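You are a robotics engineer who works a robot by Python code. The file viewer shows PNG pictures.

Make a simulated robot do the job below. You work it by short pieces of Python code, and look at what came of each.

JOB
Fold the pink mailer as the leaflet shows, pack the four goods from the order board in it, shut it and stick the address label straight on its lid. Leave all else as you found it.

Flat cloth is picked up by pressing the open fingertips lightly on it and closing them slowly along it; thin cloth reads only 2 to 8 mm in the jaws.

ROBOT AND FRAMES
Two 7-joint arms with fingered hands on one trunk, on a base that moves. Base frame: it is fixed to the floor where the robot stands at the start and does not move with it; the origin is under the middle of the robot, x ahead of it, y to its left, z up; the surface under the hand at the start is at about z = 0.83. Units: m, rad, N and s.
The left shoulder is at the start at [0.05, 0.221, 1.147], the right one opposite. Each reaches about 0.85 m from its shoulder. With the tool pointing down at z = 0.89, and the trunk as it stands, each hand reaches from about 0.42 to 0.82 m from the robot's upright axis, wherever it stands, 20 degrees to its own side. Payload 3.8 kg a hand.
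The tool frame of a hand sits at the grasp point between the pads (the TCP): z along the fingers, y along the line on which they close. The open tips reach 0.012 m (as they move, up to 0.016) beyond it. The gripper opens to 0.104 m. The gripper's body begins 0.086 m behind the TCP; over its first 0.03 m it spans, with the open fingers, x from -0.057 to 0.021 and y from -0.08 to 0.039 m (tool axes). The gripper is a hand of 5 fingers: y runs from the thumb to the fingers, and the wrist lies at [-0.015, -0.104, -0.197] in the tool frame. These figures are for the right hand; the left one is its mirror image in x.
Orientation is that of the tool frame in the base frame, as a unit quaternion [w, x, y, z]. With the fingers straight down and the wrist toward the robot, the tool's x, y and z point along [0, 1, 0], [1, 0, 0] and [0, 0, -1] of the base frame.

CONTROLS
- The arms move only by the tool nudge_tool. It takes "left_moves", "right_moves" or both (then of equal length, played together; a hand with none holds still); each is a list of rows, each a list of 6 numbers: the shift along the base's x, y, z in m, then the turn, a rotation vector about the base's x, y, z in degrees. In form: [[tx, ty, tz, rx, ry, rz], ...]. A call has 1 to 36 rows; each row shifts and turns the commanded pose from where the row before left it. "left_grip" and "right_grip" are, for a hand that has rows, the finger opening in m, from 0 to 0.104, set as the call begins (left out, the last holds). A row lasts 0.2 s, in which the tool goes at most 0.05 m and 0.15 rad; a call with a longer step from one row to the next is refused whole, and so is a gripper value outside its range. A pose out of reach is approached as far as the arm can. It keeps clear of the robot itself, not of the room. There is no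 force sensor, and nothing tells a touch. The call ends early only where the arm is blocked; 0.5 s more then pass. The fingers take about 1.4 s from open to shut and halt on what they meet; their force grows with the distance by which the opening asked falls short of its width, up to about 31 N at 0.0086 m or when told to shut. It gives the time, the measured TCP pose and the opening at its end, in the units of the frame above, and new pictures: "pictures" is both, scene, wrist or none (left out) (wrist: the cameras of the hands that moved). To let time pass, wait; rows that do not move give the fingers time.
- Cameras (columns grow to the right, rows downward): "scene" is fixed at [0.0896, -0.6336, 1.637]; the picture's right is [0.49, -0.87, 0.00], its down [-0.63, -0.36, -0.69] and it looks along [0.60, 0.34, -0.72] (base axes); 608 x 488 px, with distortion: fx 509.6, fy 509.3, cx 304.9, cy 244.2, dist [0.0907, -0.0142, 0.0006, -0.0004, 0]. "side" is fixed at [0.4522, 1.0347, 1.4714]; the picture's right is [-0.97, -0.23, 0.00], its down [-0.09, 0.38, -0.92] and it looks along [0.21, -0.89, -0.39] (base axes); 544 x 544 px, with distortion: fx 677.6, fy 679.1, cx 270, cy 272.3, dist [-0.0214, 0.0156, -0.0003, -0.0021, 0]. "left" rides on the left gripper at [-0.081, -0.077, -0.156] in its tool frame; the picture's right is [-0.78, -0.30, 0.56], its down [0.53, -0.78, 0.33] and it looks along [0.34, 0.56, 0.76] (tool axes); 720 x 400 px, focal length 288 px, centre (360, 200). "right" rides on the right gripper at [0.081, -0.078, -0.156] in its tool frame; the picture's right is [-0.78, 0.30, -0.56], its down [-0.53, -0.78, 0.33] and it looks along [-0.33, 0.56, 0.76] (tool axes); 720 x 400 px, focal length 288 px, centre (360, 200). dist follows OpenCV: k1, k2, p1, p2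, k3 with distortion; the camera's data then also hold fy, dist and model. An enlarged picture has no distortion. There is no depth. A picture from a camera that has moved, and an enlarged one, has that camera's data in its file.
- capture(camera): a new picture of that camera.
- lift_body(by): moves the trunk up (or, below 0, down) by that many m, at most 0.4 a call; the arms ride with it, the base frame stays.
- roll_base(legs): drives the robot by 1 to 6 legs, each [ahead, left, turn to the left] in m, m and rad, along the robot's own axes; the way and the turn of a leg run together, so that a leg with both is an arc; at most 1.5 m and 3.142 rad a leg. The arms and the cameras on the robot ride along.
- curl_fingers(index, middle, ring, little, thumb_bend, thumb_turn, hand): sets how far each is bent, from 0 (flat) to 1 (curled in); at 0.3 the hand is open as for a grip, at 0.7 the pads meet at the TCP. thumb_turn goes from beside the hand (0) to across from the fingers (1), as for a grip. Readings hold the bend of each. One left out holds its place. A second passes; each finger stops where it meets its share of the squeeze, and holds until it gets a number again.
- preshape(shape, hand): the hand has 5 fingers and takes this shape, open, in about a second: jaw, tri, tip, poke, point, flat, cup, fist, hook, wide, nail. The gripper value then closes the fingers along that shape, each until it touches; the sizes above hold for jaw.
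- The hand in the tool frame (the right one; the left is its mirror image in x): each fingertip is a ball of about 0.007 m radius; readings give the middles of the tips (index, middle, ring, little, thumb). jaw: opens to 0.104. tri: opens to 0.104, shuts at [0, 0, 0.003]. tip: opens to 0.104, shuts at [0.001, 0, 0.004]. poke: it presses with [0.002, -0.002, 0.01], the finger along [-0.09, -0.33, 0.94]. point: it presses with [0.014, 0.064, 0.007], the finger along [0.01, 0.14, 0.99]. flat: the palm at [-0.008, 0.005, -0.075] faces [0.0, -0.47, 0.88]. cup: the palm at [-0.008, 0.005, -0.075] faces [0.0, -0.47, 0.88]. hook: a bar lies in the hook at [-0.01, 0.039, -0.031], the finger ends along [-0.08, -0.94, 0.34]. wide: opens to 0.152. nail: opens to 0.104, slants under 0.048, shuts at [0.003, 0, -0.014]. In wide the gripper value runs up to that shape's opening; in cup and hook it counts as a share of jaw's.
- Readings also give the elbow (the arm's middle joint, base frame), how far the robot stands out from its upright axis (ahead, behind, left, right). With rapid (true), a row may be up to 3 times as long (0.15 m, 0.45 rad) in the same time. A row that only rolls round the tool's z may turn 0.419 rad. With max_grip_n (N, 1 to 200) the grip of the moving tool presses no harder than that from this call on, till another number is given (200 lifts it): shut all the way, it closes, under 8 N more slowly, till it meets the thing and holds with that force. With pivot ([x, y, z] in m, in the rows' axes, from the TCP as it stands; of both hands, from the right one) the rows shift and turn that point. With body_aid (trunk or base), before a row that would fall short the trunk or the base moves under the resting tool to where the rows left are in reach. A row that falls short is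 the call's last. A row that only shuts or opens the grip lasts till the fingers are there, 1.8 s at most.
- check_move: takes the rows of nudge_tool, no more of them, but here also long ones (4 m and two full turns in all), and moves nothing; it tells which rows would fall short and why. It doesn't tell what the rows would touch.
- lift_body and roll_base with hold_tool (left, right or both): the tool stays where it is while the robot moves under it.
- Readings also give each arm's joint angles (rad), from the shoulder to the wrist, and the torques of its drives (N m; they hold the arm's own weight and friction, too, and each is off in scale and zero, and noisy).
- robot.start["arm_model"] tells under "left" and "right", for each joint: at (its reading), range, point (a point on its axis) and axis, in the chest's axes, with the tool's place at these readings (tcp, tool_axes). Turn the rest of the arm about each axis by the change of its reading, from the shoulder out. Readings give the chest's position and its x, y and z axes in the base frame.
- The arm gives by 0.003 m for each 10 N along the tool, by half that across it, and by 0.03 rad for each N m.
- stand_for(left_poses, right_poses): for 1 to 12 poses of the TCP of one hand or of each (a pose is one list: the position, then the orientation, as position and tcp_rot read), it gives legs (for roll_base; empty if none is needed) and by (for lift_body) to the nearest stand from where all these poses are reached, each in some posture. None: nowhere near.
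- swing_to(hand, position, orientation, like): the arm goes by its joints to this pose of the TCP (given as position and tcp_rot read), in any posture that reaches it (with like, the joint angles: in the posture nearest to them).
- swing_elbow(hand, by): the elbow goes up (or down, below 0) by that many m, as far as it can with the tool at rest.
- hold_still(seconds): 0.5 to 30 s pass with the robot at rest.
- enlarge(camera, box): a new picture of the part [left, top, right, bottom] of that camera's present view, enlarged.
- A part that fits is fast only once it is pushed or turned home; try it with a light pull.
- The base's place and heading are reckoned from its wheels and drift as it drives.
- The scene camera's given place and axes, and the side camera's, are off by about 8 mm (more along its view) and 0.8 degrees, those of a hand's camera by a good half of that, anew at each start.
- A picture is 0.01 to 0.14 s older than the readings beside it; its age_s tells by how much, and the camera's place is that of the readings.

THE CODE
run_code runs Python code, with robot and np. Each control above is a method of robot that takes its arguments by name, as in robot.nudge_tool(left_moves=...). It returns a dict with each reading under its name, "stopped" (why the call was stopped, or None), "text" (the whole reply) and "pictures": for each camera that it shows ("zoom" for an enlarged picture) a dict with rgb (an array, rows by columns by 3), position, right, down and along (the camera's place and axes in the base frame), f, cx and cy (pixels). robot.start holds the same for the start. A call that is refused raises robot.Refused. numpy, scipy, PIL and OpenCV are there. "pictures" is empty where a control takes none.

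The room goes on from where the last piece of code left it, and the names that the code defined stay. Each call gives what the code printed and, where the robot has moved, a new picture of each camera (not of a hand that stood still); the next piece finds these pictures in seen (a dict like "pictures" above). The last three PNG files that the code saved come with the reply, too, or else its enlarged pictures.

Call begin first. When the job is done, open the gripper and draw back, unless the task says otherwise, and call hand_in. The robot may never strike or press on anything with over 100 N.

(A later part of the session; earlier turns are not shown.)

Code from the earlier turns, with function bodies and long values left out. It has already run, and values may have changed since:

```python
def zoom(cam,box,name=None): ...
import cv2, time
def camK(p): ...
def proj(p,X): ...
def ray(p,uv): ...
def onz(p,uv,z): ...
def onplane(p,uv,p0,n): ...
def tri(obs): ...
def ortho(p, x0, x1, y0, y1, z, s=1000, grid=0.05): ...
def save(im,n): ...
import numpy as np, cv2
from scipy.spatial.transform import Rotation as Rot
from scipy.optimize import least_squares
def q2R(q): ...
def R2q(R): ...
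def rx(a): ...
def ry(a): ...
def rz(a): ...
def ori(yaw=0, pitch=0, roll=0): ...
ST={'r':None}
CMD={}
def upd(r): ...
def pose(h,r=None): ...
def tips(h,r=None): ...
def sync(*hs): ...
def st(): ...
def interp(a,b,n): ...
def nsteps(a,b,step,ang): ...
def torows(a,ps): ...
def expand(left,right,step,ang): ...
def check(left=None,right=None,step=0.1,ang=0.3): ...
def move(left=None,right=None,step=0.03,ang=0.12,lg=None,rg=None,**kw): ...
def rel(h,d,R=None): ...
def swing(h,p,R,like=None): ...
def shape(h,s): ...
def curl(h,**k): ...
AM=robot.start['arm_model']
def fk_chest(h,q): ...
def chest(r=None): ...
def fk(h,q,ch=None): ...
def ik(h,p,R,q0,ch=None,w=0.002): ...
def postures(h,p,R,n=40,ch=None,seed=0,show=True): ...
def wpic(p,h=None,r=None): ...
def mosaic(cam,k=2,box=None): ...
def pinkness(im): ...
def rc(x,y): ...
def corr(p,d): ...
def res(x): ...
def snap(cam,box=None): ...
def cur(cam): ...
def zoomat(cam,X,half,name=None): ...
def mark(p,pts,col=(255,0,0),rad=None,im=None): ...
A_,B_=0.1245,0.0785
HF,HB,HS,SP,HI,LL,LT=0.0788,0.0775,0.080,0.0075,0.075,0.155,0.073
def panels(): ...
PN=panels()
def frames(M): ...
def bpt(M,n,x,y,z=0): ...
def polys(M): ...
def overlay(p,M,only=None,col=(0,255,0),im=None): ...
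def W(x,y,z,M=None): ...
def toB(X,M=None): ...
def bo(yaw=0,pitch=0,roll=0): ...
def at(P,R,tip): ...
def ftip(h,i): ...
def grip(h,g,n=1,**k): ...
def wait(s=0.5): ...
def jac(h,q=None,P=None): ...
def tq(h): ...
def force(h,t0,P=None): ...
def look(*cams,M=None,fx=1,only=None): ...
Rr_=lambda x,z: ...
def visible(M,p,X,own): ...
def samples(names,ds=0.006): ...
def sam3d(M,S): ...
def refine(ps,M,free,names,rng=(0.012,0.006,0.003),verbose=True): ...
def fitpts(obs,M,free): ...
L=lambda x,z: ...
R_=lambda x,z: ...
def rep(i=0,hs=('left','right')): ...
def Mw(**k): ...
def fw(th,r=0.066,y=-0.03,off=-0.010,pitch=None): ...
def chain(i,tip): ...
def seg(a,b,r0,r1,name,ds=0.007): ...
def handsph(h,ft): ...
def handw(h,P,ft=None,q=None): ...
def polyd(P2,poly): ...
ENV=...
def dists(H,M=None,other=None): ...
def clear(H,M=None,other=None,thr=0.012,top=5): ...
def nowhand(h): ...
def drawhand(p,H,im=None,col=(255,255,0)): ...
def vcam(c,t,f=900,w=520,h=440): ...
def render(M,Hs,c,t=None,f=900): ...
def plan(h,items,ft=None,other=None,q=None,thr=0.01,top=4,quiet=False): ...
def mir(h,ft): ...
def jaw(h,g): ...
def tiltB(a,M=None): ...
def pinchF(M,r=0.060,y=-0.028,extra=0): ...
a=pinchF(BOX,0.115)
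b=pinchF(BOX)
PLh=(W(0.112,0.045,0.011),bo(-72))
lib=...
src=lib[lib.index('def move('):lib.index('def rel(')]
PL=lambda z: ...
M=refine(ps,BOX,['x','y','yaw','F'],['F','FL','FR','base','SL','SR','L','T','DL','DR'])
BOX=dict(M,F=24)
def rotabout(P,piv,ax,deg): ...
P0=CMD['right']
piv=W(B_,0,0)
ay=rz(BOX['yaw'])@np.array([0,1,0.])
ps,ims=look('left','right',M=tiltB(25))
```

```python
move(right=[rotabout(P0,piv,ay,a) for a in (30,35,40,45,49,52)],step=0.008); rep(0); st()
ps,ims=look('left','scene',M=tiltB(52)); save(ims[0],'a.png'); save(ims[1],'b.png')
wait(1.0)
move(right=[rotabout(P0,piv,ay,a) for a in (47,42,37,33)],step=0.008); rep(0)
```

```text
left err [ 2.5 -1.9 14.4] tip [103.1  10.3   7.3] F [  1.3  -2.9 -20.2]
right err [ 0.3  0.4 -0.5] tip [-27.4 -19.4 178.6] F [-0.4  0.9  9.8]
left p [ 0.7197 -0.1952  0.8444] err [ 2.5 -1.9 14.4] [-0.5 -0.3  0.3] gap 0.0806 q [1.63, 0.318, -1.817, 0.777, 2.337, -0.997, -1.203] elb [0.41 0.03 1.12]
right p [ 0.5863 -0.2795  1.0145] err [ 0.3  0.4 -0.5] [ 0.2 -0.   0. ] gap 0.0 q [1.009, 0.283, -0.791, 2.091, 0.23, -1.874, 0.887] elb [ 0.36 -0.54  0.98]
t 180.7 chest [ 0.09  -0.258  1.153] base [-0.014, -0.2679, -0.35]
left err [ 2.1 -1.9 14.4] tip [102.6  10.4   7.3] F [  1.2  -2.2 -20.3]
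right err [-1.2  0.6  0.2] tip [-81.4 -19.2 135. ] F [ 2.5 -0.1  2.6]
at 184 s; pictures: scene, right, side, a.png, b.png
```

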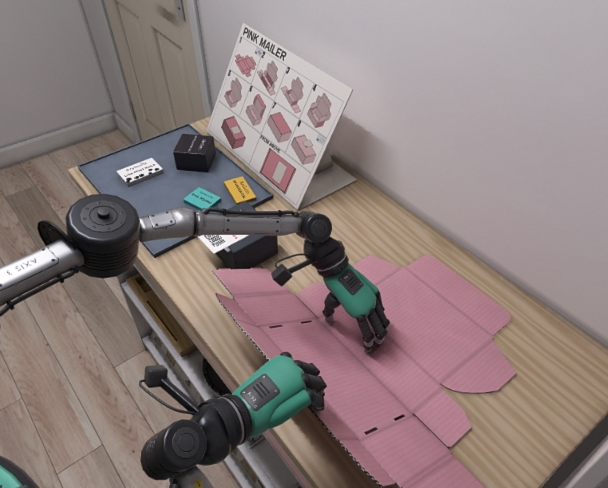

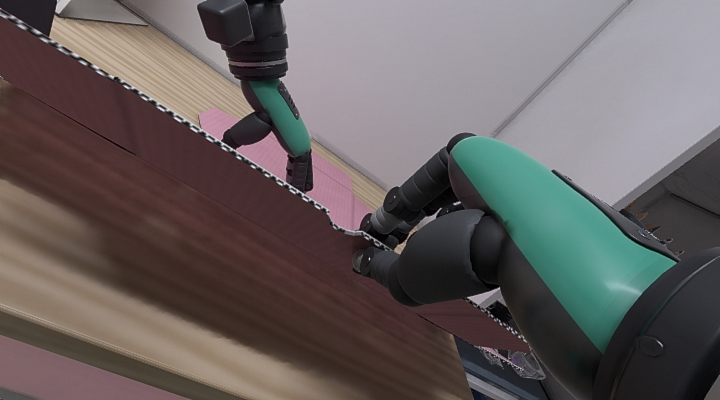

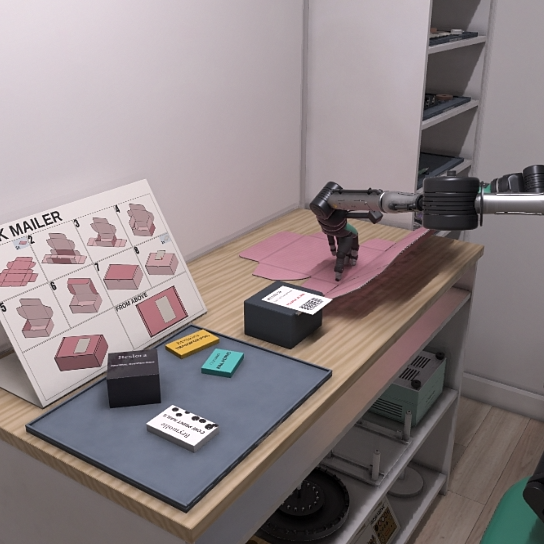

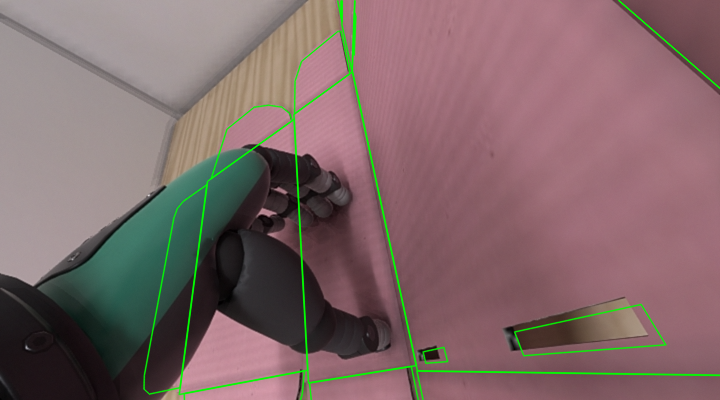

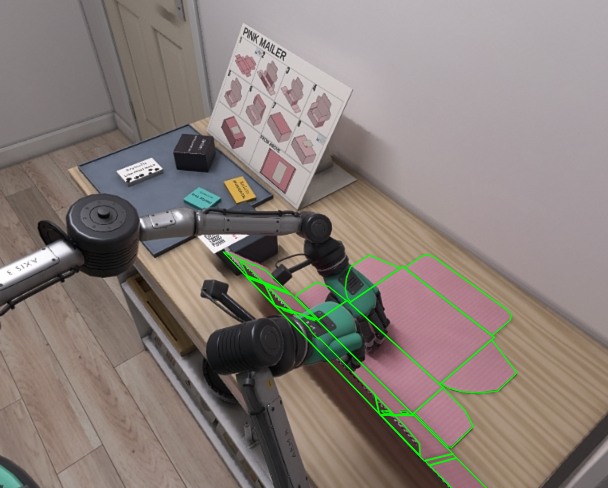

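```python
move(left=PL(0.03),step=0.01)
move(left=[PL(0.14),((0.66,-0.02,1.04),ori(-50))])
move(right=[rotabout(P0,piv,ay,a) for a in (28,22,16,10,5,0)],step=0.008); wait()
BOX['B']=28
ps,_=look('left','right','scene','side')
M=refine(ps,BOX,['x','y','yaw','F','B','L'],['F','FL','FR','base','SL','SR','L','T','DL','DR','BL','BR','IL','IR'],rng=(0.02,0.012,0.006,0.003))
save(np.hstack([overlay(ps[0],M),overlay(ps[2],M)[88:]]),'a.png')
```

```text
{'x': 0.62, 'y': -0.2573, 'yaw': -3.2, 'F': 24.4, 'B': 22.9, 'L': -1.8} n 1207 med 0.86
at 193 s; pictures: scene, right, left, side, a.png
```

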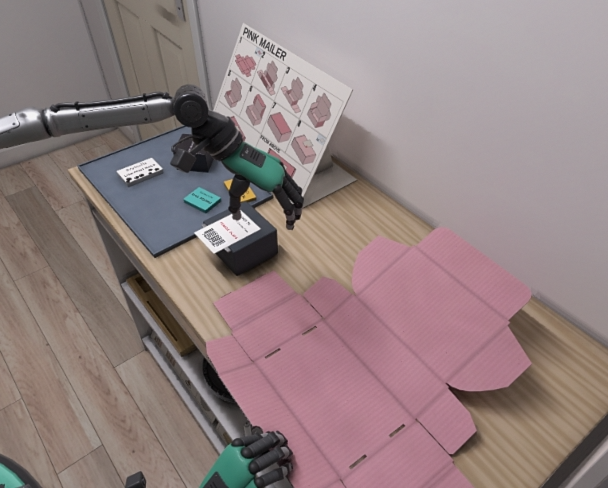

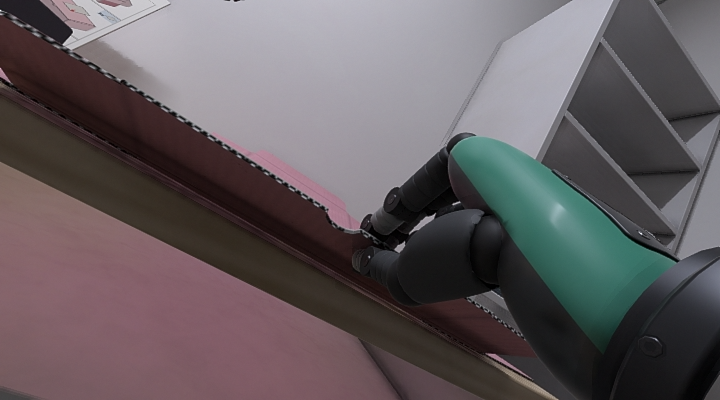

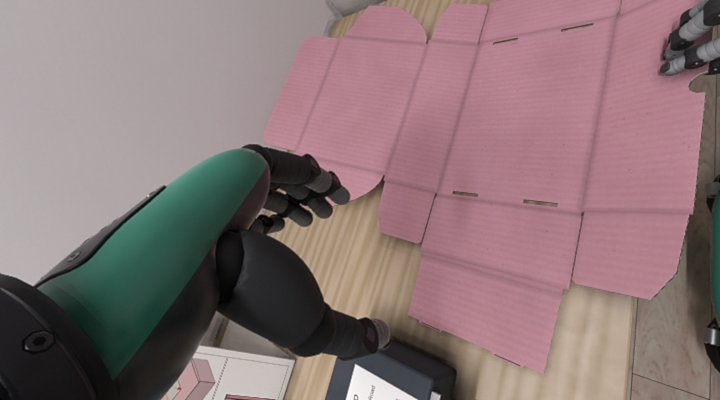

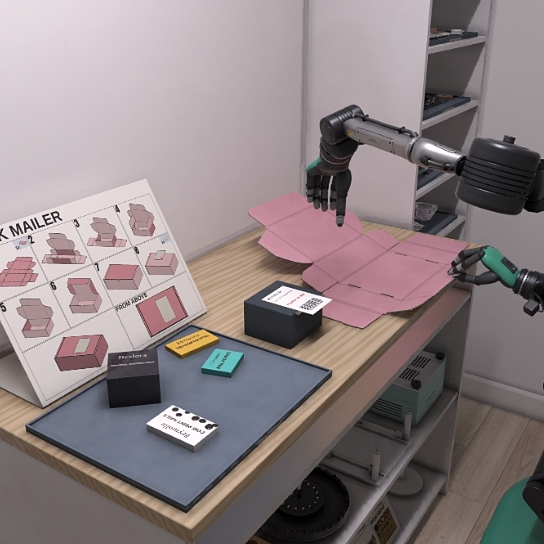

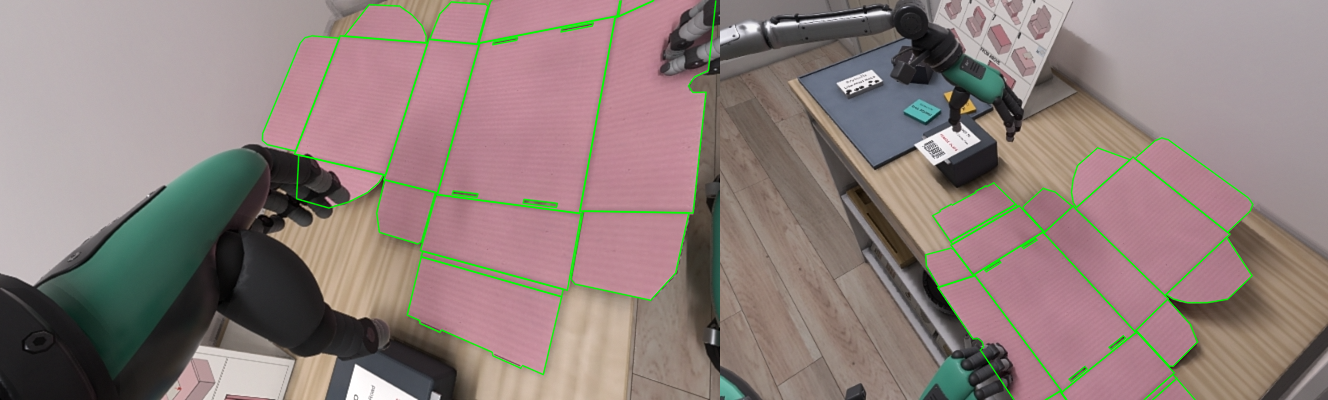

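```python
BOX=dict(M)
lib5=r'''
def fk_fast(h,q,ch):
    m=AMN[h]; R=np.eye(3); t=np.zeros(3); pts=np.zeros((7,3)); axs=np.zeros((7,3))
    for i in range(7):
        a=m['axis'][i]; p=m['point'][i]; pts[i]=R@p+t; axs[i]=R@a; d=q[i]-m['at'][i]; K=m['K'][i]
        Ri=np.eye(3)+np.sin(d)*K+(1-np.cos(d))*m['K2'][i]; t=R@(p-Ri@p)+t; R=R@Ri
    c,C=ch; return c+C@(R@m['tcp']+t), C@R@m['TR'], c+pts@C.T, axs@C.T
AMN={}
for h_ in AM:
    m=AM[h_]; ax=np.array(m['axis']); ax/=np.linalg.norm(ax,axis=1)[:,None]
    K=np.array([[[0,-a[2],a[1]],[a[2],0,-a[0]],[-a[1],a[0],0]] for a in ax]); U,_,Vt=np.linalg.svd(np.array(m['tool_axes']).T)
    AMN[h_]=dict(axis=ax,point=np.array(m['point']),at=np.array(m['at']),K=K,K2=K@K,tcp=np.array(m['tcp']),TR=U@Vt)
def fk(h,q,ch=None): return fk_fast(h,q,ch or chest())
def opt(h,ft,tip,target,M,R0,q0,other=None,touch=(),mp=0.008,me=0.02,mo=0.02,wR=0.3,wq=0.1,skip=(),extra=None):
    # tip: tool-frame point put on target; touch: hand part prefixes that may touch card/table
    rg=np.array(AM[h]['range']); ch=chest(); C0,r0,n0=handsph(h,ft); tip=np.array(tip)
    tch=np.array([any(k.startswith(t) for t in touch) for k in n0]+[False]*8); r=np.r_[r0,0.033,0.033,[0.027]*5,0.06]
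    Ms=M if isinstance(M,list) else [M]
    FR=[(k,R,t,np.array(PN[k][3])) for m in Ms for k,(R,t) in frames(m).items() if k not in skip]
    def f(q):
        p,R,pts,axs=fk(h,q,ch); C=np.vstack([C0@R.T+p,pts[5]-axs[5]*0.02,pts[5]+axs[5]*0.02,np.linspace(pts[5],pts[4],6)[1:],pts[3]])
        pen=np.zeros(len(C)); mg=np.where(tch,-0.0005,mp)
        for k,Rp,t,poly in FR:
            X=(C-t)@Rp; near=np.abs(X[:,2])<r+mp+0.003
            if near.any(): pen[near]+=np.maximum(0,mg[near]-(np.hypot(polyd(X[near,:2],poly),X[near,2]+0.0013)-0.0013-r[near]))
        for k,(lo,hi) in ENV.items():
            g=np.maximum(np.array(lo)-C,C-np.array(hi)); d=np.linalg.norm(np.maximum(g,0),axis=1)+np.minimum(g.max(1),0)-r
            pen+=np.maximum(0,(mg if k=='table' else me)-d)
        if other is not None: pen+=np.maximum(0,mo-((np.linalg.norm(C[:,None]-other[0][None],axis=2)-other[1]).min(1)-r))
        lim=np.maximum(0,np.array([.2,.2,.2,.2,.2,.2,.2])-np.minimum(q-rg[:,0],rg[:,1]-q)); lim[3]=max(lim[3],0.45-q[3])
        ex=extra(p,R,pts) if extra else []
        return np.r_[(p+R@tip-target)*1000,pen*150,lim*15,wR*10*Rot.from_matrix(R@R0.T).as_rotvec(),wq*10*(q-q0),ex]
    q1,_=ik(h,target-R0@tip,R0,q0,ch)
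    s=least_squares(f,q1,max_nfev=40,x_scale=0.1); p,R,_,_=fk(h,s.x,ch)
    return (np.array(target)-R@tip,R),s.x
def axes(z,y):
    z=np.array(z,float); z/=np.linalg.norm(z); y=np.array(y,float); y=y-z*(y@z); y/=np.linalg.norm(y); return np.c_[np.cross(y,z),y,z]
def align(a_t,b_t,a_w,b_w): return axes(a_w,b_w)@axes(a_t,b_t).T
def show(M,Hs,cams=((0.0,-0.9,1.5),(0.6,0.9,1.2),(0.6,-0.25,2.1)),f=900): return np.hstack([render(M,Hs,c,f=f) for c in cams])
'''
open('lib5.py','w').write(lib5); exec(lib5)
FLAT=[[0.0113,0.094,-0.021],[-0.0116,0.103,-0.016],[-0.0326,0.096,-0.021],[-0.0535,0.072,-0.0316],[0.048,0.052,-0.045]]
FD=np.array([0,0.70,0.71]); PD=np.array([0,-0.71,0.70])   # finger direction, pad direction (flat hand)
XB=B_+HB
def lidM(b): return dict(BOX,B=b,L=min(11,(b-23)*0.6-2))
PRh=(W(-0.015,-0.03,0.011),bo(75))
o=plan('right',[(b,PRh,lidM(b)) for b in (23,90,100,110,115)],ft=jaw('right',0.104),thr=0.03,top=16,q=np.array([1.2,0.6,-1.1,1.5,1.4,-1.1,-0.5]),quiet=True); HRh=o[0][1]
for b in (90,100,110,115): print(b,{k:round(v.min()*1000) for k,v in dists(HRh,lidM(b)).items() if k in('B','L','T','DR','BR','F','FR')})
ftL=mir('left',FLAT); q=np.array([1.2,0.5,-1.0,1.0,1.0,-0.8,-1.5]); PP=[]; t=time.time()
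for b in (23,35,50,65,80,95,105,112):
    Mb=lidM(b); Rl=frames(Mb)['L'][0]; n=Rl[:,2]; yv=Rl[:,1]
    sl=np.radians(np.interp(b,[23,80],[12,15])); fd=-yv*np.cos(sl)-n*np.sin(sl)*np.interp(b,[23,65],[1,0.5])
    R0=align(FD,PD,fd,n); yy=np.interp(b,[23,65],[0.155,0.135])
    P,q=opt('left',ftL,ftL[1],bpt(Mb,'L',XB+0.095,yy,-np.interp(b,[23,65],[0.016,0.013])),Mb,R0,q,other=HRh,touch=('index','middle','ring'),wq=0.0 if b==23 else 0.05)
    PP.append((b,P,Mb,q)); print(b,q.round(2),np.degrees(Rot.from_matrix(P[1]@R0.T).magnitude()).round(),fk('left',q)[2][[3,5]].round(2).tolist(),clear(handw('left',P,ftL,q),Mb,HRh,0.025,6))
print(time.time()-t)
save(np.vstack([show(PP[i][2],[handw('left',PP[i][1],ftL,PP[i][3]),HRh],f=750) for i in (0,-1)]),'a.png')
```

```text
90 {'F': 40, 'B': 30, 'L': 28, 'T': 42, 'FR': 53, 'BR': 86, 'DR': 32}
100 {'F': 40, 'B': 19, 'L': 7, 'T': 10, 'FR': 53, 'BR': 78, 'DR': -5}
110 {'F': 40, 'B': 6, 'L': -26, 'T': -17, 'FR': 53, 'BR': 72, 'DR': -30}
115 {'F': 40, 'B': -1, 'L': -31, 'T': -17, 'FR': 53, 'BR': 70, 'DR': -26}
23 [ 1.43  0.44 -1.52  0.44 -0.1   0.94 -2.02] 37.0 [[0.4, 0.06, 1.07], [0.72, 0.08, 0.99]] DL/middle1:-9 DL/ring2:-8 DL/index1:-3 DL/little2:5
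35 [ 1.39  0.47 -1.43  0.44 -0.02  1.16 -2.38] 29.0 [[0.39, 0.07, 1.06], [0.71, 0.11, 0.98]] DL/middle1:-9 DL/ring2:-9 DL/index1:-3 DL/little2:6 disp/j6:20 label/j6:20
50 [ 1.44  0.5  -1.43  0.45 -0.1   1.41 -2.69] 17.0 [[0.39, 0.08, 1.08], [0.71, 0.13, 1.01]] DL/middle1:-9 DL/ring2:-9 DL/index1:-5 DL/little2:7 L/middle2:22 L/ring2:24
65 [ 1.46  0.51 -1.29  0.44 -0.24  1.57 -2.42] 36.0 [[0.39, 0.08, 1.09], [0.71, 0.13, 1.04]] DL/middle0:-8 DL/ring2:-5 DL/index1:7 L/middle2:15 L/ring2:18 DL/little2:19
80 [ 1.47  0.58 -1.04  0.65 -0.78  1.73 -2.81] 27.0 [[0.39, 0.1, 1.1], [0.71, 0.13, 1.11]] DL/ring2:-5 DL/little2:2 DL/middle0:3 DL/index2:7 L/middle2:15 L/index2:18
95 [ 0.54  0.29  0.2   1.51 -1.31  1.55 -2.51] 34.0 [[0.27, 0.05, 0.9], [0.57, 0.13, 1.0]] DL/middle1:-9 DL/ring2:-6 DL/index1:-3 L/middle2:15 L/ring2:17 DL/little2:21
105 [ 0.43  0.25  0.25  1.59 -1.29  1.57 -2.7 ] 34.0 [[0.24, 0.04, 0.89], [0.54, 0.13, 0.97]] DL/middle1:-10 DL/ring2:-5 DL/index1:-3 L/middle2:15 L/ring2:17 DL/little2:22
112 [ 0.57  0.35  0.18  1.43 -1.23  1.78 -2.63] 42.0 [[0.27, 0.07, 0.91], [0.58, 0.15, 0.99]] DL/ring1:-4 DL/middle0:-4 DL/index1:12 L/middle2:15 DL/little2:18 L/ring2:20
4.666711807250977
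at 193 s; pictures: a.png
```

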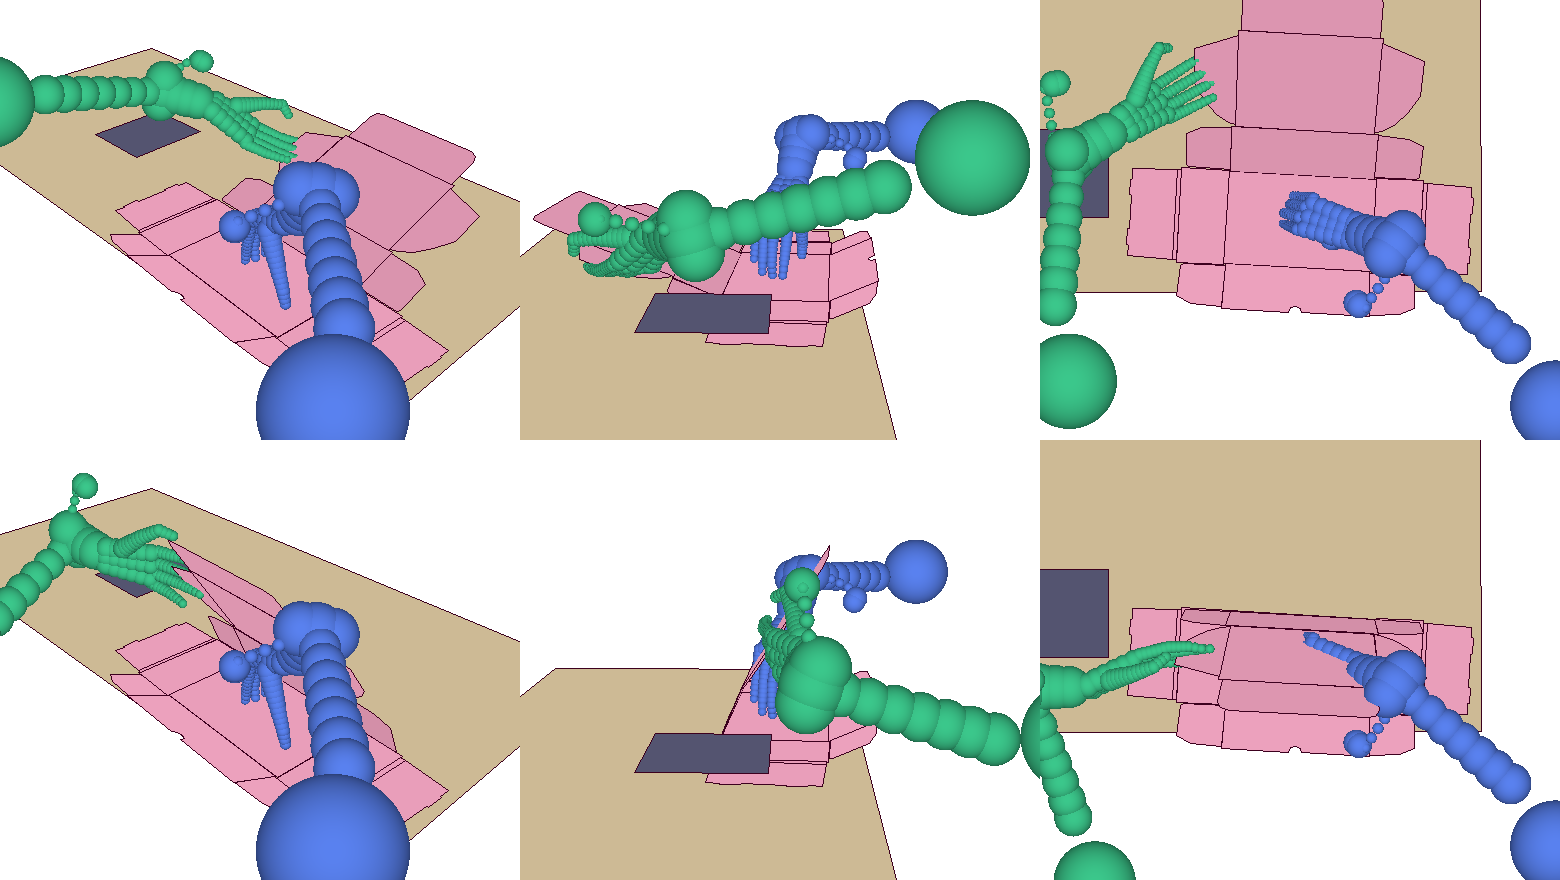

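```python
move(right=rel('right',(-0.025,0.0,0)),step=0.005)
grip('right',0.06); 
Rr=CMD['right'][1]
move(right=rel('right',-Rr[:,2]*0.045),step=0.015)
move(right=[(CMD['right'][0]+np.array([0.01,-0.03,0.07]),bo(15,45)),((0.53,-0.36,0.99),ori(40,15))],rg=0.104)
st()
r=upd(robot.lift_body(by=-0.08,hold_tool='both')); st(); print(chest(),r['trunk travel left (down, up)'])
BOX['x']-=0.025
ps,_=look('left','right','scene','side')
M=refine(ps,BOX,['x','y','yaw','F','B','L'],['F','FL','FR','base','SL','SR','L','T','DL','DR','BL','BR','IL','IR'],rng=(0.02,0.012,0.006,0.003))
save(np.vstack([overlay(ps[0],M),overlay(ps[1],M)]),'a.png')
```

```text
short ['right'] [array([-0.1069,  0.0665, -0.0823])]
time: 198.5
right hand out of reach, approached as far as the arm can: row 2 (row 2: the arm would meet the robot's body; short by 0.005 m and 0.017 rad)
right joints allow a turn about the tool's z of: [0.175, -0.175]
left p [ 0.6609 -0.0192  1.0409] err [0.9 0.8 0.9] [-0.1 -0.1 -0.4] gap 0.0774 q [2.185, 0.99, -1.962, 1.499, 2.108, -1.014, -0.49] elb [0.3  0.19 1.22]
right p [ 0.4231 -0.2935  0.9077] err [0. 0. 0.] [0. 0. 0.] gap 0.0959 q [0.574, 0.754, -1.656, 2.438, -1.241, -1.566, 1.487] elb [ 0.22 -0.66  0.94]
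t 198.5 chest [ 0.091 -0.258  1.153] base [-0.014, -0.2679, -0.35]
left p [ 0.6609 -0.0192  1.0411] err [0.9 0.8 1.1] [-0.1 -0.1 -0.4] gap 0.0774 q [2.185, 0.99, -1.962, 1.499, 2.108, -1.014, -0.49] elb [0.3  0.19 1.22]
right p [ 0.423  -0.2934  0.9075] err [-0.1  0.1 -0.2] [-0.  -0.1 -0.1] gap 0.0983 q [0.574, 0.752, -1.658, 2.435, -1.244, -1.567, 1.489] elb [ 0.22 -0.66  0.93]
t 199.1 chest [ 0.091 -0.258  1.153] base [-0.014, -0.2679, -0.35]
(array([ 0.0909, -0.258 ,  1.1531]), array([[ 0.9901,  0.0032,  0.1406],
       [-0.0032,  1.    , -0.0003],
       [-0.1406, -0.0001,  0.9901]])) [-0.224, 0.232]
{'x': 0.5951, 'y': -0.2553, 'yaw': -2.1, 'F': 22.5, 'B': 22.2, 'L': -1.5} n 1477 med 0.86
at 199 s; pictures: scene, right, side, a.png
```

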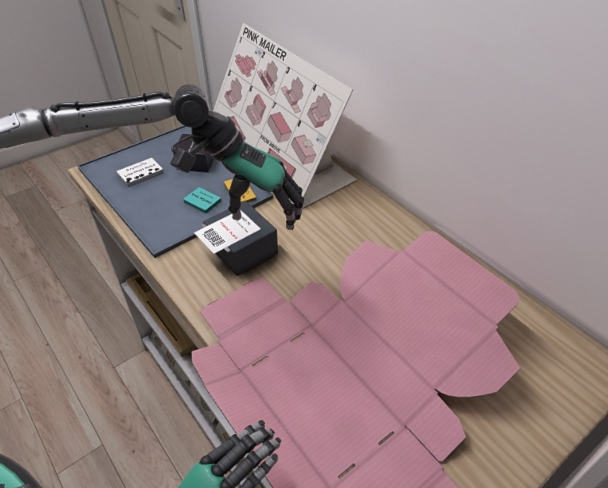

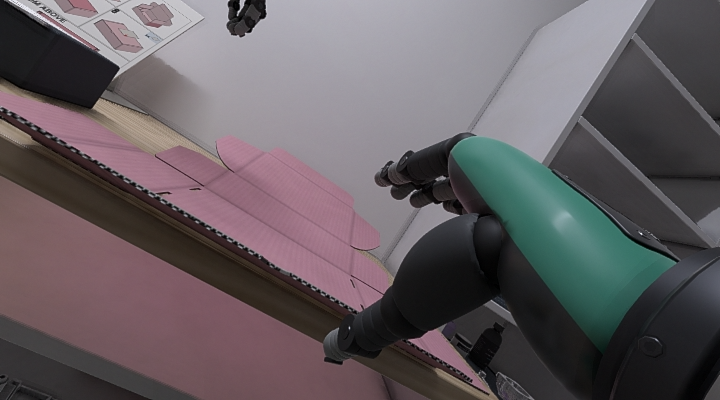

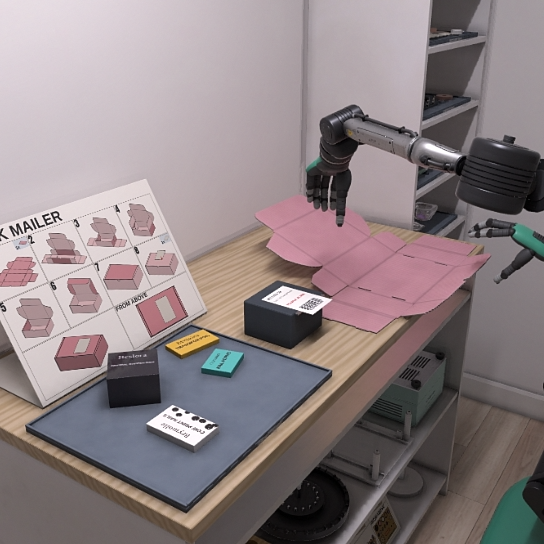

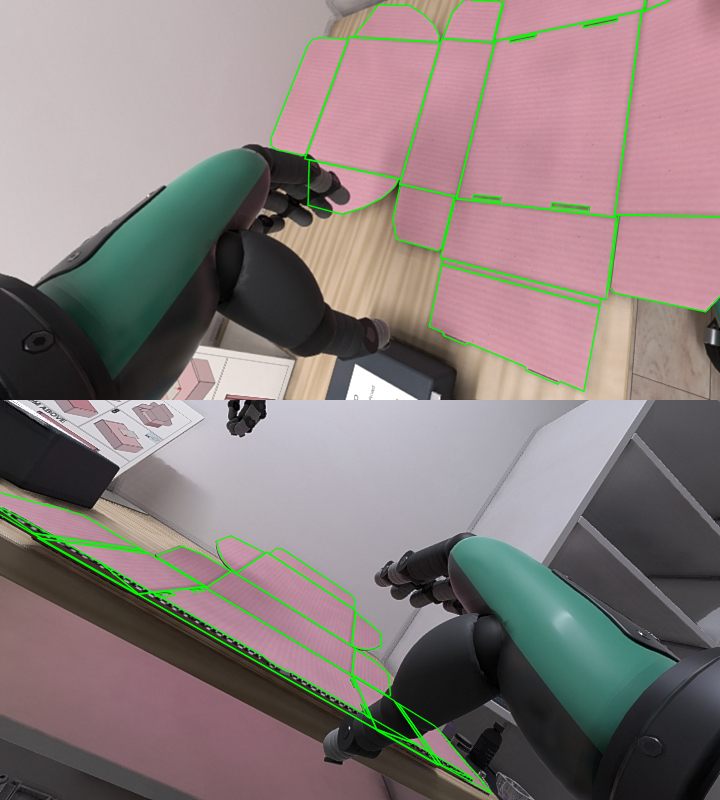

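```python
BOX=dict(M)
_move=move
class Short(Exception): pass
def move(*a,soft=False,**k):
    ok=_move(*a,**k)
    if not ok and not soft: raise Short()
    return ok
def tipgo(h,i,P,R): return at(P,R,ftip(h,i))
T=tips('right')[4]; print(T)
path=[tipgo('right',4,T+np.array([0.025,0,0.03]),bo(5,58)),tipgo('right',4,T+np.array([0.08,-0.02,0.06]),bo(15,40)),((0.57,-0.33,0.96),ori(45,10))]
pp=[]; c=CMD['right']
for P in path: pp+=interp(c,P,3); c=P
plan('right',[(i,P,BOX) for i,P in enumerate(pp)],thr=0.02)
r=check(right=path)
if 'fall short' not in r['text']:
    move(right=path,step=0.02)
    r=upd(robot.lift_body(by=-0.08,hold_tool='both')); st(); print(chest(),r['trunk travel left (down, up)'])
```

```text
[ 0.3915 -0.2968  0.8572]
0 e0 j4:0.07 elb [ 0.23 -0.66  0.94] 
1 e0 j4:0.06 elb [ 0.23 -0.65  0.94] 
2 e0 j4:0.06 elb [ 0.24 -0.65  0.94] 
3 e8 j4:0.03 elb [ 0.26 -0.66  0.96] 
4 e16 j4:0.03 elb [ 0.29 -0.67  0.99] 
5 e16 j4:0.03 elb [ 0.31 -0.68  1.05] 
6 e1 j4:0.03 elb [ 0.29 -0.72  1.1 ] 
7 e0 j4:0.18 elb [ 0.29 -0.72  1.12] 
8 e0 j4:0.40 elb [ 0.3  -0.71  1.13] 
right hand would fall short: row 1, 2, 3, 4, 5, 6 (row 1: the arm would meet the robot's body; short by 0.038 m and 0.07 rad; another posture of the arm reaches the last pose; with body_aid the robot looks for a place from which the rows are in reach)
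right fingertips at the last pose, as now bent (base frame): [[0.473, -0.475, 0.968], [0.481, -0.49, 0.967], [0.488, -0.505, 0.97], [0.489, -0.521, 0.989], [0.37, -0.529, 0.948]]
at 199 s; pictures: scene, side
```

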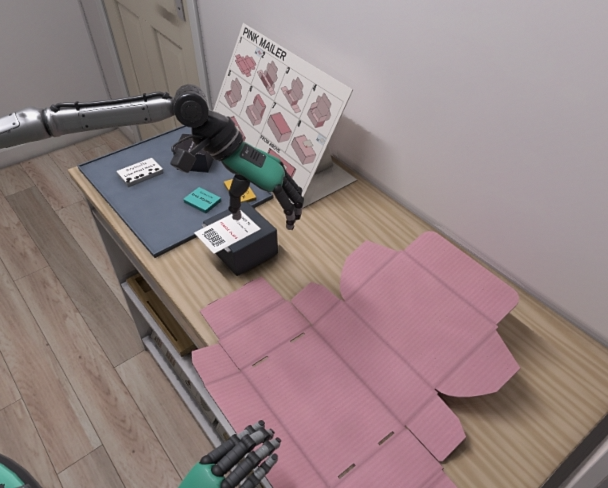

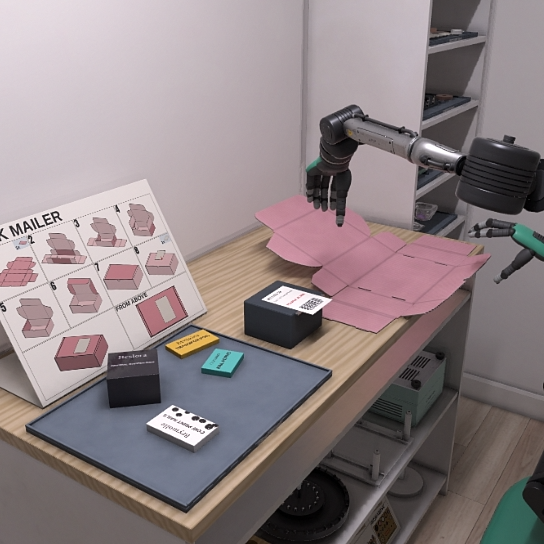

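```python
path=[tipgo('right',4,T+np.array([0.03,0,0.03]),bo(2,72)),tipgo('right',4,T+np.array([0.12,0,0.05]),bo(10,62)),tipgo('right',4,T+np.array([0.17,-0.01,0.06]),bo(25,35)),((0.60,-0.32,0.94),ori(55,10))]
def dense(h,path,n=3):
    pp=[]; c=CMD[h]
    for P in path: pp+=interp(c,P,n); c=P
    return pp
plan('right',[(i,P,BOX) for i,P in enumerate(dense('right',path))],thr=0.02)
r=check(right=path,step=0.03,ang=0.15)
if 'fall short' not in r['text']:
    move(right=path,step=0.02)
    r=upd(robot.lift_body(by=-0.08,hold_tool='both')); st(); print(chest(),r['trunk travel left (down, up)'])
```

```text
0 e0 j4:0.12 elb [ 0.23 -0.65  0.93] 
1 e0 j4:0.16 elb [ 0.23 -0.65  0.93] 
2 e0 j4:0.21 elb [ 0.24 -0.64  0.93] 
3 e0 j4:0.18 elb [ 0.25 -0.65  0.94] 
4 e0 j4:0.17 elb [ 0.26 -0.66  0.95] 
5 e0 j4:0.18 elb [ 0.27 -0.66  0.97] 
6 e0 j4:0.16 elb [ 0.28 -0.68  0.99] 
7 e0 j4:0.20 elb [ 0.29 -0.68  1.02] 
8 e0 j4:0.28 elb [ 0.31 -0.69  1.04] 
9 e0 j4:0.34 elb [ 0.31 -0.7   1.08] 
10 e0 j4:0.45 elb [ 0.31 -0.7   1.1 ] 
11 e0 j4:0.60 elb [ 0.32 -0.69  1.1 ] 
every row is in reach
right fingertips at the last pose, as now bent (base frame): [[0.499, -0.467, 0.948], [0.509, -0.481, 0.947], [0.519, -0.495, 0.95], [0.522, -0.511, 0.969], [0.407, -0.539, 0.928]]
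left p [ 0.6608 -0.02    1.042 ] err [ 0.8 -0.   2. ] [-0.  -0.2 -0.3] gap 0.0774 q [2.457, 1.012, -1.906, 1.52, 2.131, -1.197, -0.405] elb [0.31 0.2  1.16]
right p [ 0.5997 -0.3205  0.9399] err [-0.3 -0.5 -0.1] [ 0.1 -0.4 -0. ] gap 0.0983 q [1.794, 0.983, -1.37, 2.03, 1.552, -0.913, 0.108] elb [ 0.34 -0.71  1.06]
t 205.5 chest [ 0.121 -0.259  1.067] base [-0.0141, -0.2679, -0.35]
(array([ 0.1213, -0.2587,  1.0672]), array([[ 0.9688,  0.0032,  0.248 ],
       [-0.003 ,  1.    , -0.0007],
       [-0.248 ,  0.    ,  0.9688]])) [-0.144, 0.312]
at 206 s; pictures: scene, right, side
```

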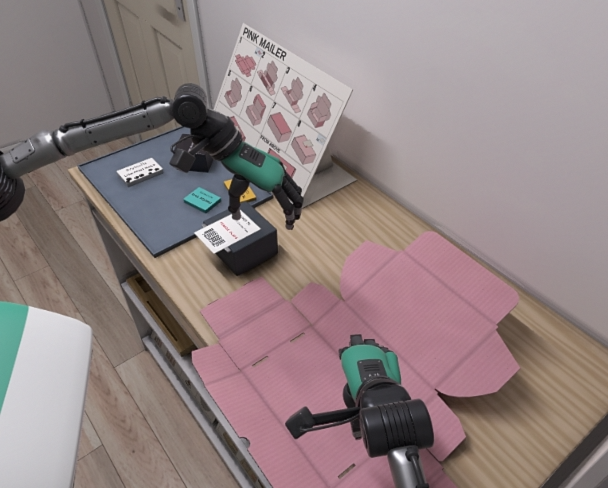

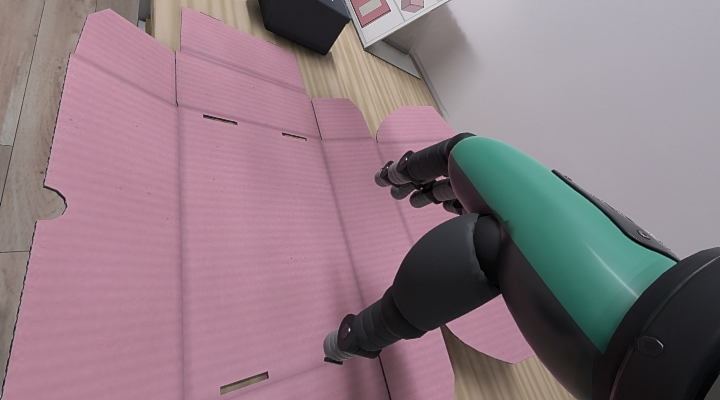

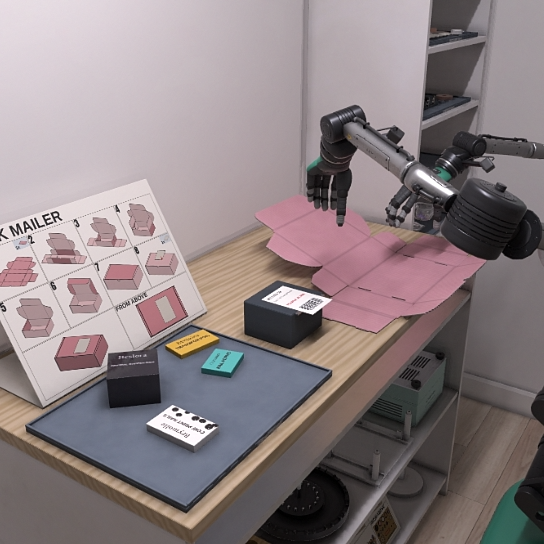

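```python
ftL=jaw('left',0.104)
def lidpush(b,psi,tilt=0,yy=0.152,s=0.095,off=-0.010,Mb=None):
    Mb=Mb or lidM(b); Rl=frames(Mb)['L'][0]; n=Rl[:,2]; yv=Rl[:,1]; u=Rl[:,0]
    R=Rot.from_rotvec(n*np.radians(psi)).as_matrix()@axes(-yv,-n)
    R=Rot.from_rotvec(R[:,0]*np.radians(tilt)).as_matrix()@R
    return at(bpt(Mb,'L',XB+s,yy,off),R,ftL[1])
PRh=(W(0.0,-0.02,0.011),bo(78))
o=plan('right',[(0,PRh,BOX)],ft=jaw('right',0.104)); HRh=o[0][1]
for psi in (-15,0,20):
    print('psi',psi)
    o=plan('left',[(b,lidpush(b,psi),lidM(b)) for b in (23,40,60,80,95,112)],ft=ftL,other=HRh,q=np.array([1.4,0.5,-1.4,0.9,-0.1,1.0,-2.0]),thr=0.02,top=6)
    print([x[0].round(2).tolist() for x in o][::2])
```

```text
0 e0 j4:0.73 elb [ 0.4  -0.65  1.03] base/middle2:0 base/index2:1 base/thumb2:1 table/middle2:2
psi -15
23 e43 j4:0.16 elb [0.45 0.02 1.06] DL/index1:-9 DL/ring1:-4 DL/little2:-2 DL/middle2:0 leaflet/wrist:7
40 e0 j7:0.78 elb [0.4  0.13 1.07] DL/index1:-9 DL/ring1:-4 DL/little2:-2 DL/middle2:0
60 e0 j7:0.63 elb [0.32 0.21 1.06] DL/index1:-9 DL/ring1:-4 DL/little2:-2 DL/middle2:0
80 e0 j7:0.18 elb [0.25 0.24 1.04] DL/index1:-9 DL/ring1:-4 DL/little2:-2 DL/middle2:0
95 e0 j7:0.03 elb [0.2  0.23 0.95] DL/index1:-9 DL/ring1:-4 DL/little2:-2 DL/middle2:0
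112 e19 j7:0.03 elb [0.19 0.02 0.77] DL/index1:-9 DL/ring1:-4 DL/little2:-2 DL/middle2:0
[[1.83, 0.29, -1.62, 0.19, -0.65, 1.49, -2.07], [1.8, 1.1, -1.46, 1.55, -0.75, 0.75, -2.37], [0.32, 1.19, -0.06, 2.1, -0.84, 0.46, -2.97]]
psi 0
23 e12 j4:0.16 elb [0.45 0.02 1.05] DL/index1:-8 DL/little2:-5 DL/ring1:-4 DL/middle2:0
40 e0 j7:0.86 elb [0.37 0.17 1.05] DL/index1:-8 DL/little2:-5 DL/ring1:-4 DL/middle2:0
60 e0 j7:0.47 elb [0.3  0.22 1.03] DL/index1:-8 DL/little2:-5 DL/ring1:-4 DL/middle2:0
80 e0 j7:0.03 elb [0.24 0.23 0.98] DL/index1:-8 DL/little2:-5 DL/ring1:-4 DL/middle2:0
95 e0 j7:0.03 elb [0.2  0.17 0.85] DL/index1:-8 DL/little2:-5 DL/ring1:-4 DL/middle2:0
112 e26 j7:0.03 elb [ 0.24 -0.08  0.78] DL/index1:-8 DL/little2:-5 DL/ring1:-4 DL/middle2:0
[[1.8, 0.31, -1.67, 0.19, -0.5, 1.41, -1.98], [1.62, 1.16, -1.38, 1.63, -0.47, 0.56, -2.53], [0.3, 0.78, 0.05, 1.99, -0.92, 0.7, -2.97]]
psi 20
23 e0 j3:0.87 elb [0.4  0.13 1.05] DL/index1:-8 DL/ring1:-6 DL/little2:-6 DL/middle2:0
40 e0 j7:0.90 elb [0.34 0.19 1.02] DL/index1:-8 DL/ring1:-6 DL/little2:-6 DL/middle2:0
60 e0 j7:0.26 elb [0.28 0.21 0.97] DL/index1:-8 DL/ring1:-6 DL/little2:-6 DL/middle2:0 label/j6:15
80 e0 j7:0.03 elb [0.23 0.18 0.87] DL/index1:-8 DL/ring1:-6 DL/little2:-6 DL/middle2:0 label/wrist:14 label/j6:19
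95 e0 j7:0.03 elb [0.21 0.06 0.79] DL/index1:-8 DL/ring1:-6 DL/little2:-6 DL/middle2:0 table/j6:8 label/wrist:19
112 e21 j2:0.03 elb [ 0.27 -0.13  0.8 ] table/wrist:-26 table/j6:-25 DL/index1:-8 DL/ring1:-6 DL/little2:-6 table/forearm:-4
[[1.8, 0.72, -1.69, 0.97, -0.49, 0.84, -1.66], [1.08, 1.11, -0.89, 1.71, -0.21, 0.4, -2.74], [0.34, 0.34, 0.15, 1.85, -0.94, 0.96, -2.97]]
at 206 s; pictures: none, as the robot has not moved
```

```python
grip('left',0.06); wait(0.5); ftL=np.array(ST['r']['left_fingertips']); print(ftL)
q=np.array([1.8,0.72,-1.69,0.97,-0.49,0.84,-1.66]); PP=[]
for b,psi,yy in ((23,20,0.155),(35,12,0.15),(50,2,0.145),(65,-10,0.145),(80,-20,0.145),(90,-28,0.145),(100,-35,0.145),(110,-40,0.145),(118,-45,0.145)):
    Mb=lidM(b); P0=lidpush(b,psi,yy=yy)
    P,q=opt('left',ftL,ftL[1],bpt(Mb,'L',XB+0.095,yy,-0.0105),Mb,P0[1],q,other=HRh if b<=90 else None,touch=('index2','middle2','ring2','little2'),mp=0.003,wq=0.03)
    PP.append((b,P,Mb,q)); print(b,q.round(2),np.degrees(Rot.from_matrix(P[1]@P0[1].T).magnitude()).round(),fk('left',q)[2][[3,5]].round(2).tolist(),clear(handw('left',P,ftL,q),Mb,HRh if b<=90 else None,0.025,7))
save(np.vstack([show(PP[i][2],[handw('left',PP[i][1],ftL,PP[i][3]),HRh],f=700) for i in (0,5)]),'a.png')
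```

```text
[[-0.0062  0.0368  0.0043]
 [ 0.0116  0.0367  0.0044]
 [ 0.0275  0.0384 -0.0002]
 [ 0.0419  0.0361 -0.0113]
 [ 0.0003 -0.0377  0.0026]]
23 [ 1.71  0.66 -1.61  0.83 -0.42  0.89 -1.82] 4.0 [[0.41, 0.12, 1.03], [0.73, 0.09, 0.98]] DL/little1:-0 DL/index2:-0 DL/middle2:1 DL/ring2:3 disp/wrist:19 leaflet/camera:20 table/ring0:22
35 [ 1.63  0.73 -1.44  0.91 -0.35  0.95 -2.22] 9.0 [[0.4, 0.13, 1.01], [0.72, 0.11, 0.98]] DL/index2:1 DL/middle2:1 DL/little2:2 DL/ring2:3 disp/j6:25
50 [ 1.61  0.87 -1.35  1.16 -0.4   0.9  -2.53] 9.0 [[0.37, 0.17, 1.02], [0.69, 0.11, 1.01]] DL/index2:1 DL/middle2:1 DL/little2:2 DL/ring2:3 L/middle2:23 L/index2:24
65 [ 1.65  1.01 -1.33  1.39 -0.53  0.85 -2.67] 9.0 [[0.34, 0.19, 1.03], [0.66, 0.11, 1.05]] DL/index2:1 DL/middle2:1 DL/little2:2 DL/ring2:3 L/index2:20 L/middle2:23
80 [ 1.67  1.2  -1.33  1.69 -0.68  0.71 -2.76] 8.0 [[0.29, 0.22, 1.04], [0.6, 0.1, 1.08]] DL/middle2:1 DL/index2:1 DL/little2:2 DL/ring2:3 L/index2:17 L/middle2:23
90 [ 1.69  1.33 -1.35  1.92 -0.85  0.57 -2.75] 8.0 [[0.26, 0.24, 1.05], [0.55, 0.08, 1.09]] DL/middle2:1 DL/little2:1 DL/index2:1 DL/ring2:3 L/index2:16 L/middle2:23
100 [ 1.69  1.47 -1.37  2.13 -1.05  0.41 -2.71] 7.0 [[0.22, 0.25, 1.06], [0.5, 0.07, 1.08]] DL/little2:1 DL/middle2:1 DL/index2:2 DL/ring2:3 L/index2:14 L/middle2:23
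110 [ 1.64  1.61 -1.41  2.31 -1.26  0.22 -2.71] 7.0 [[0.18, 0.26, 1.06], [0.45, 0.06, 1.05]] DL/little2:1 DL/middle2:1 DL/index2:2 DL/ring2:3 L/index2:13 L/middle2:23
118 [ 0.53  1.78 -0.52  2.33 -2.25 -0.28 -1.83] 13.0 [[0.17, 0.25, 1.11], [0.44, 0.08, 1.01]] DL/index2:1 DL/middle2:1 DL/little2:3 DL/ring2:4 L/index2:14 L/middle2:23
at 207 s; pictures: scene, left, side, a.png
```

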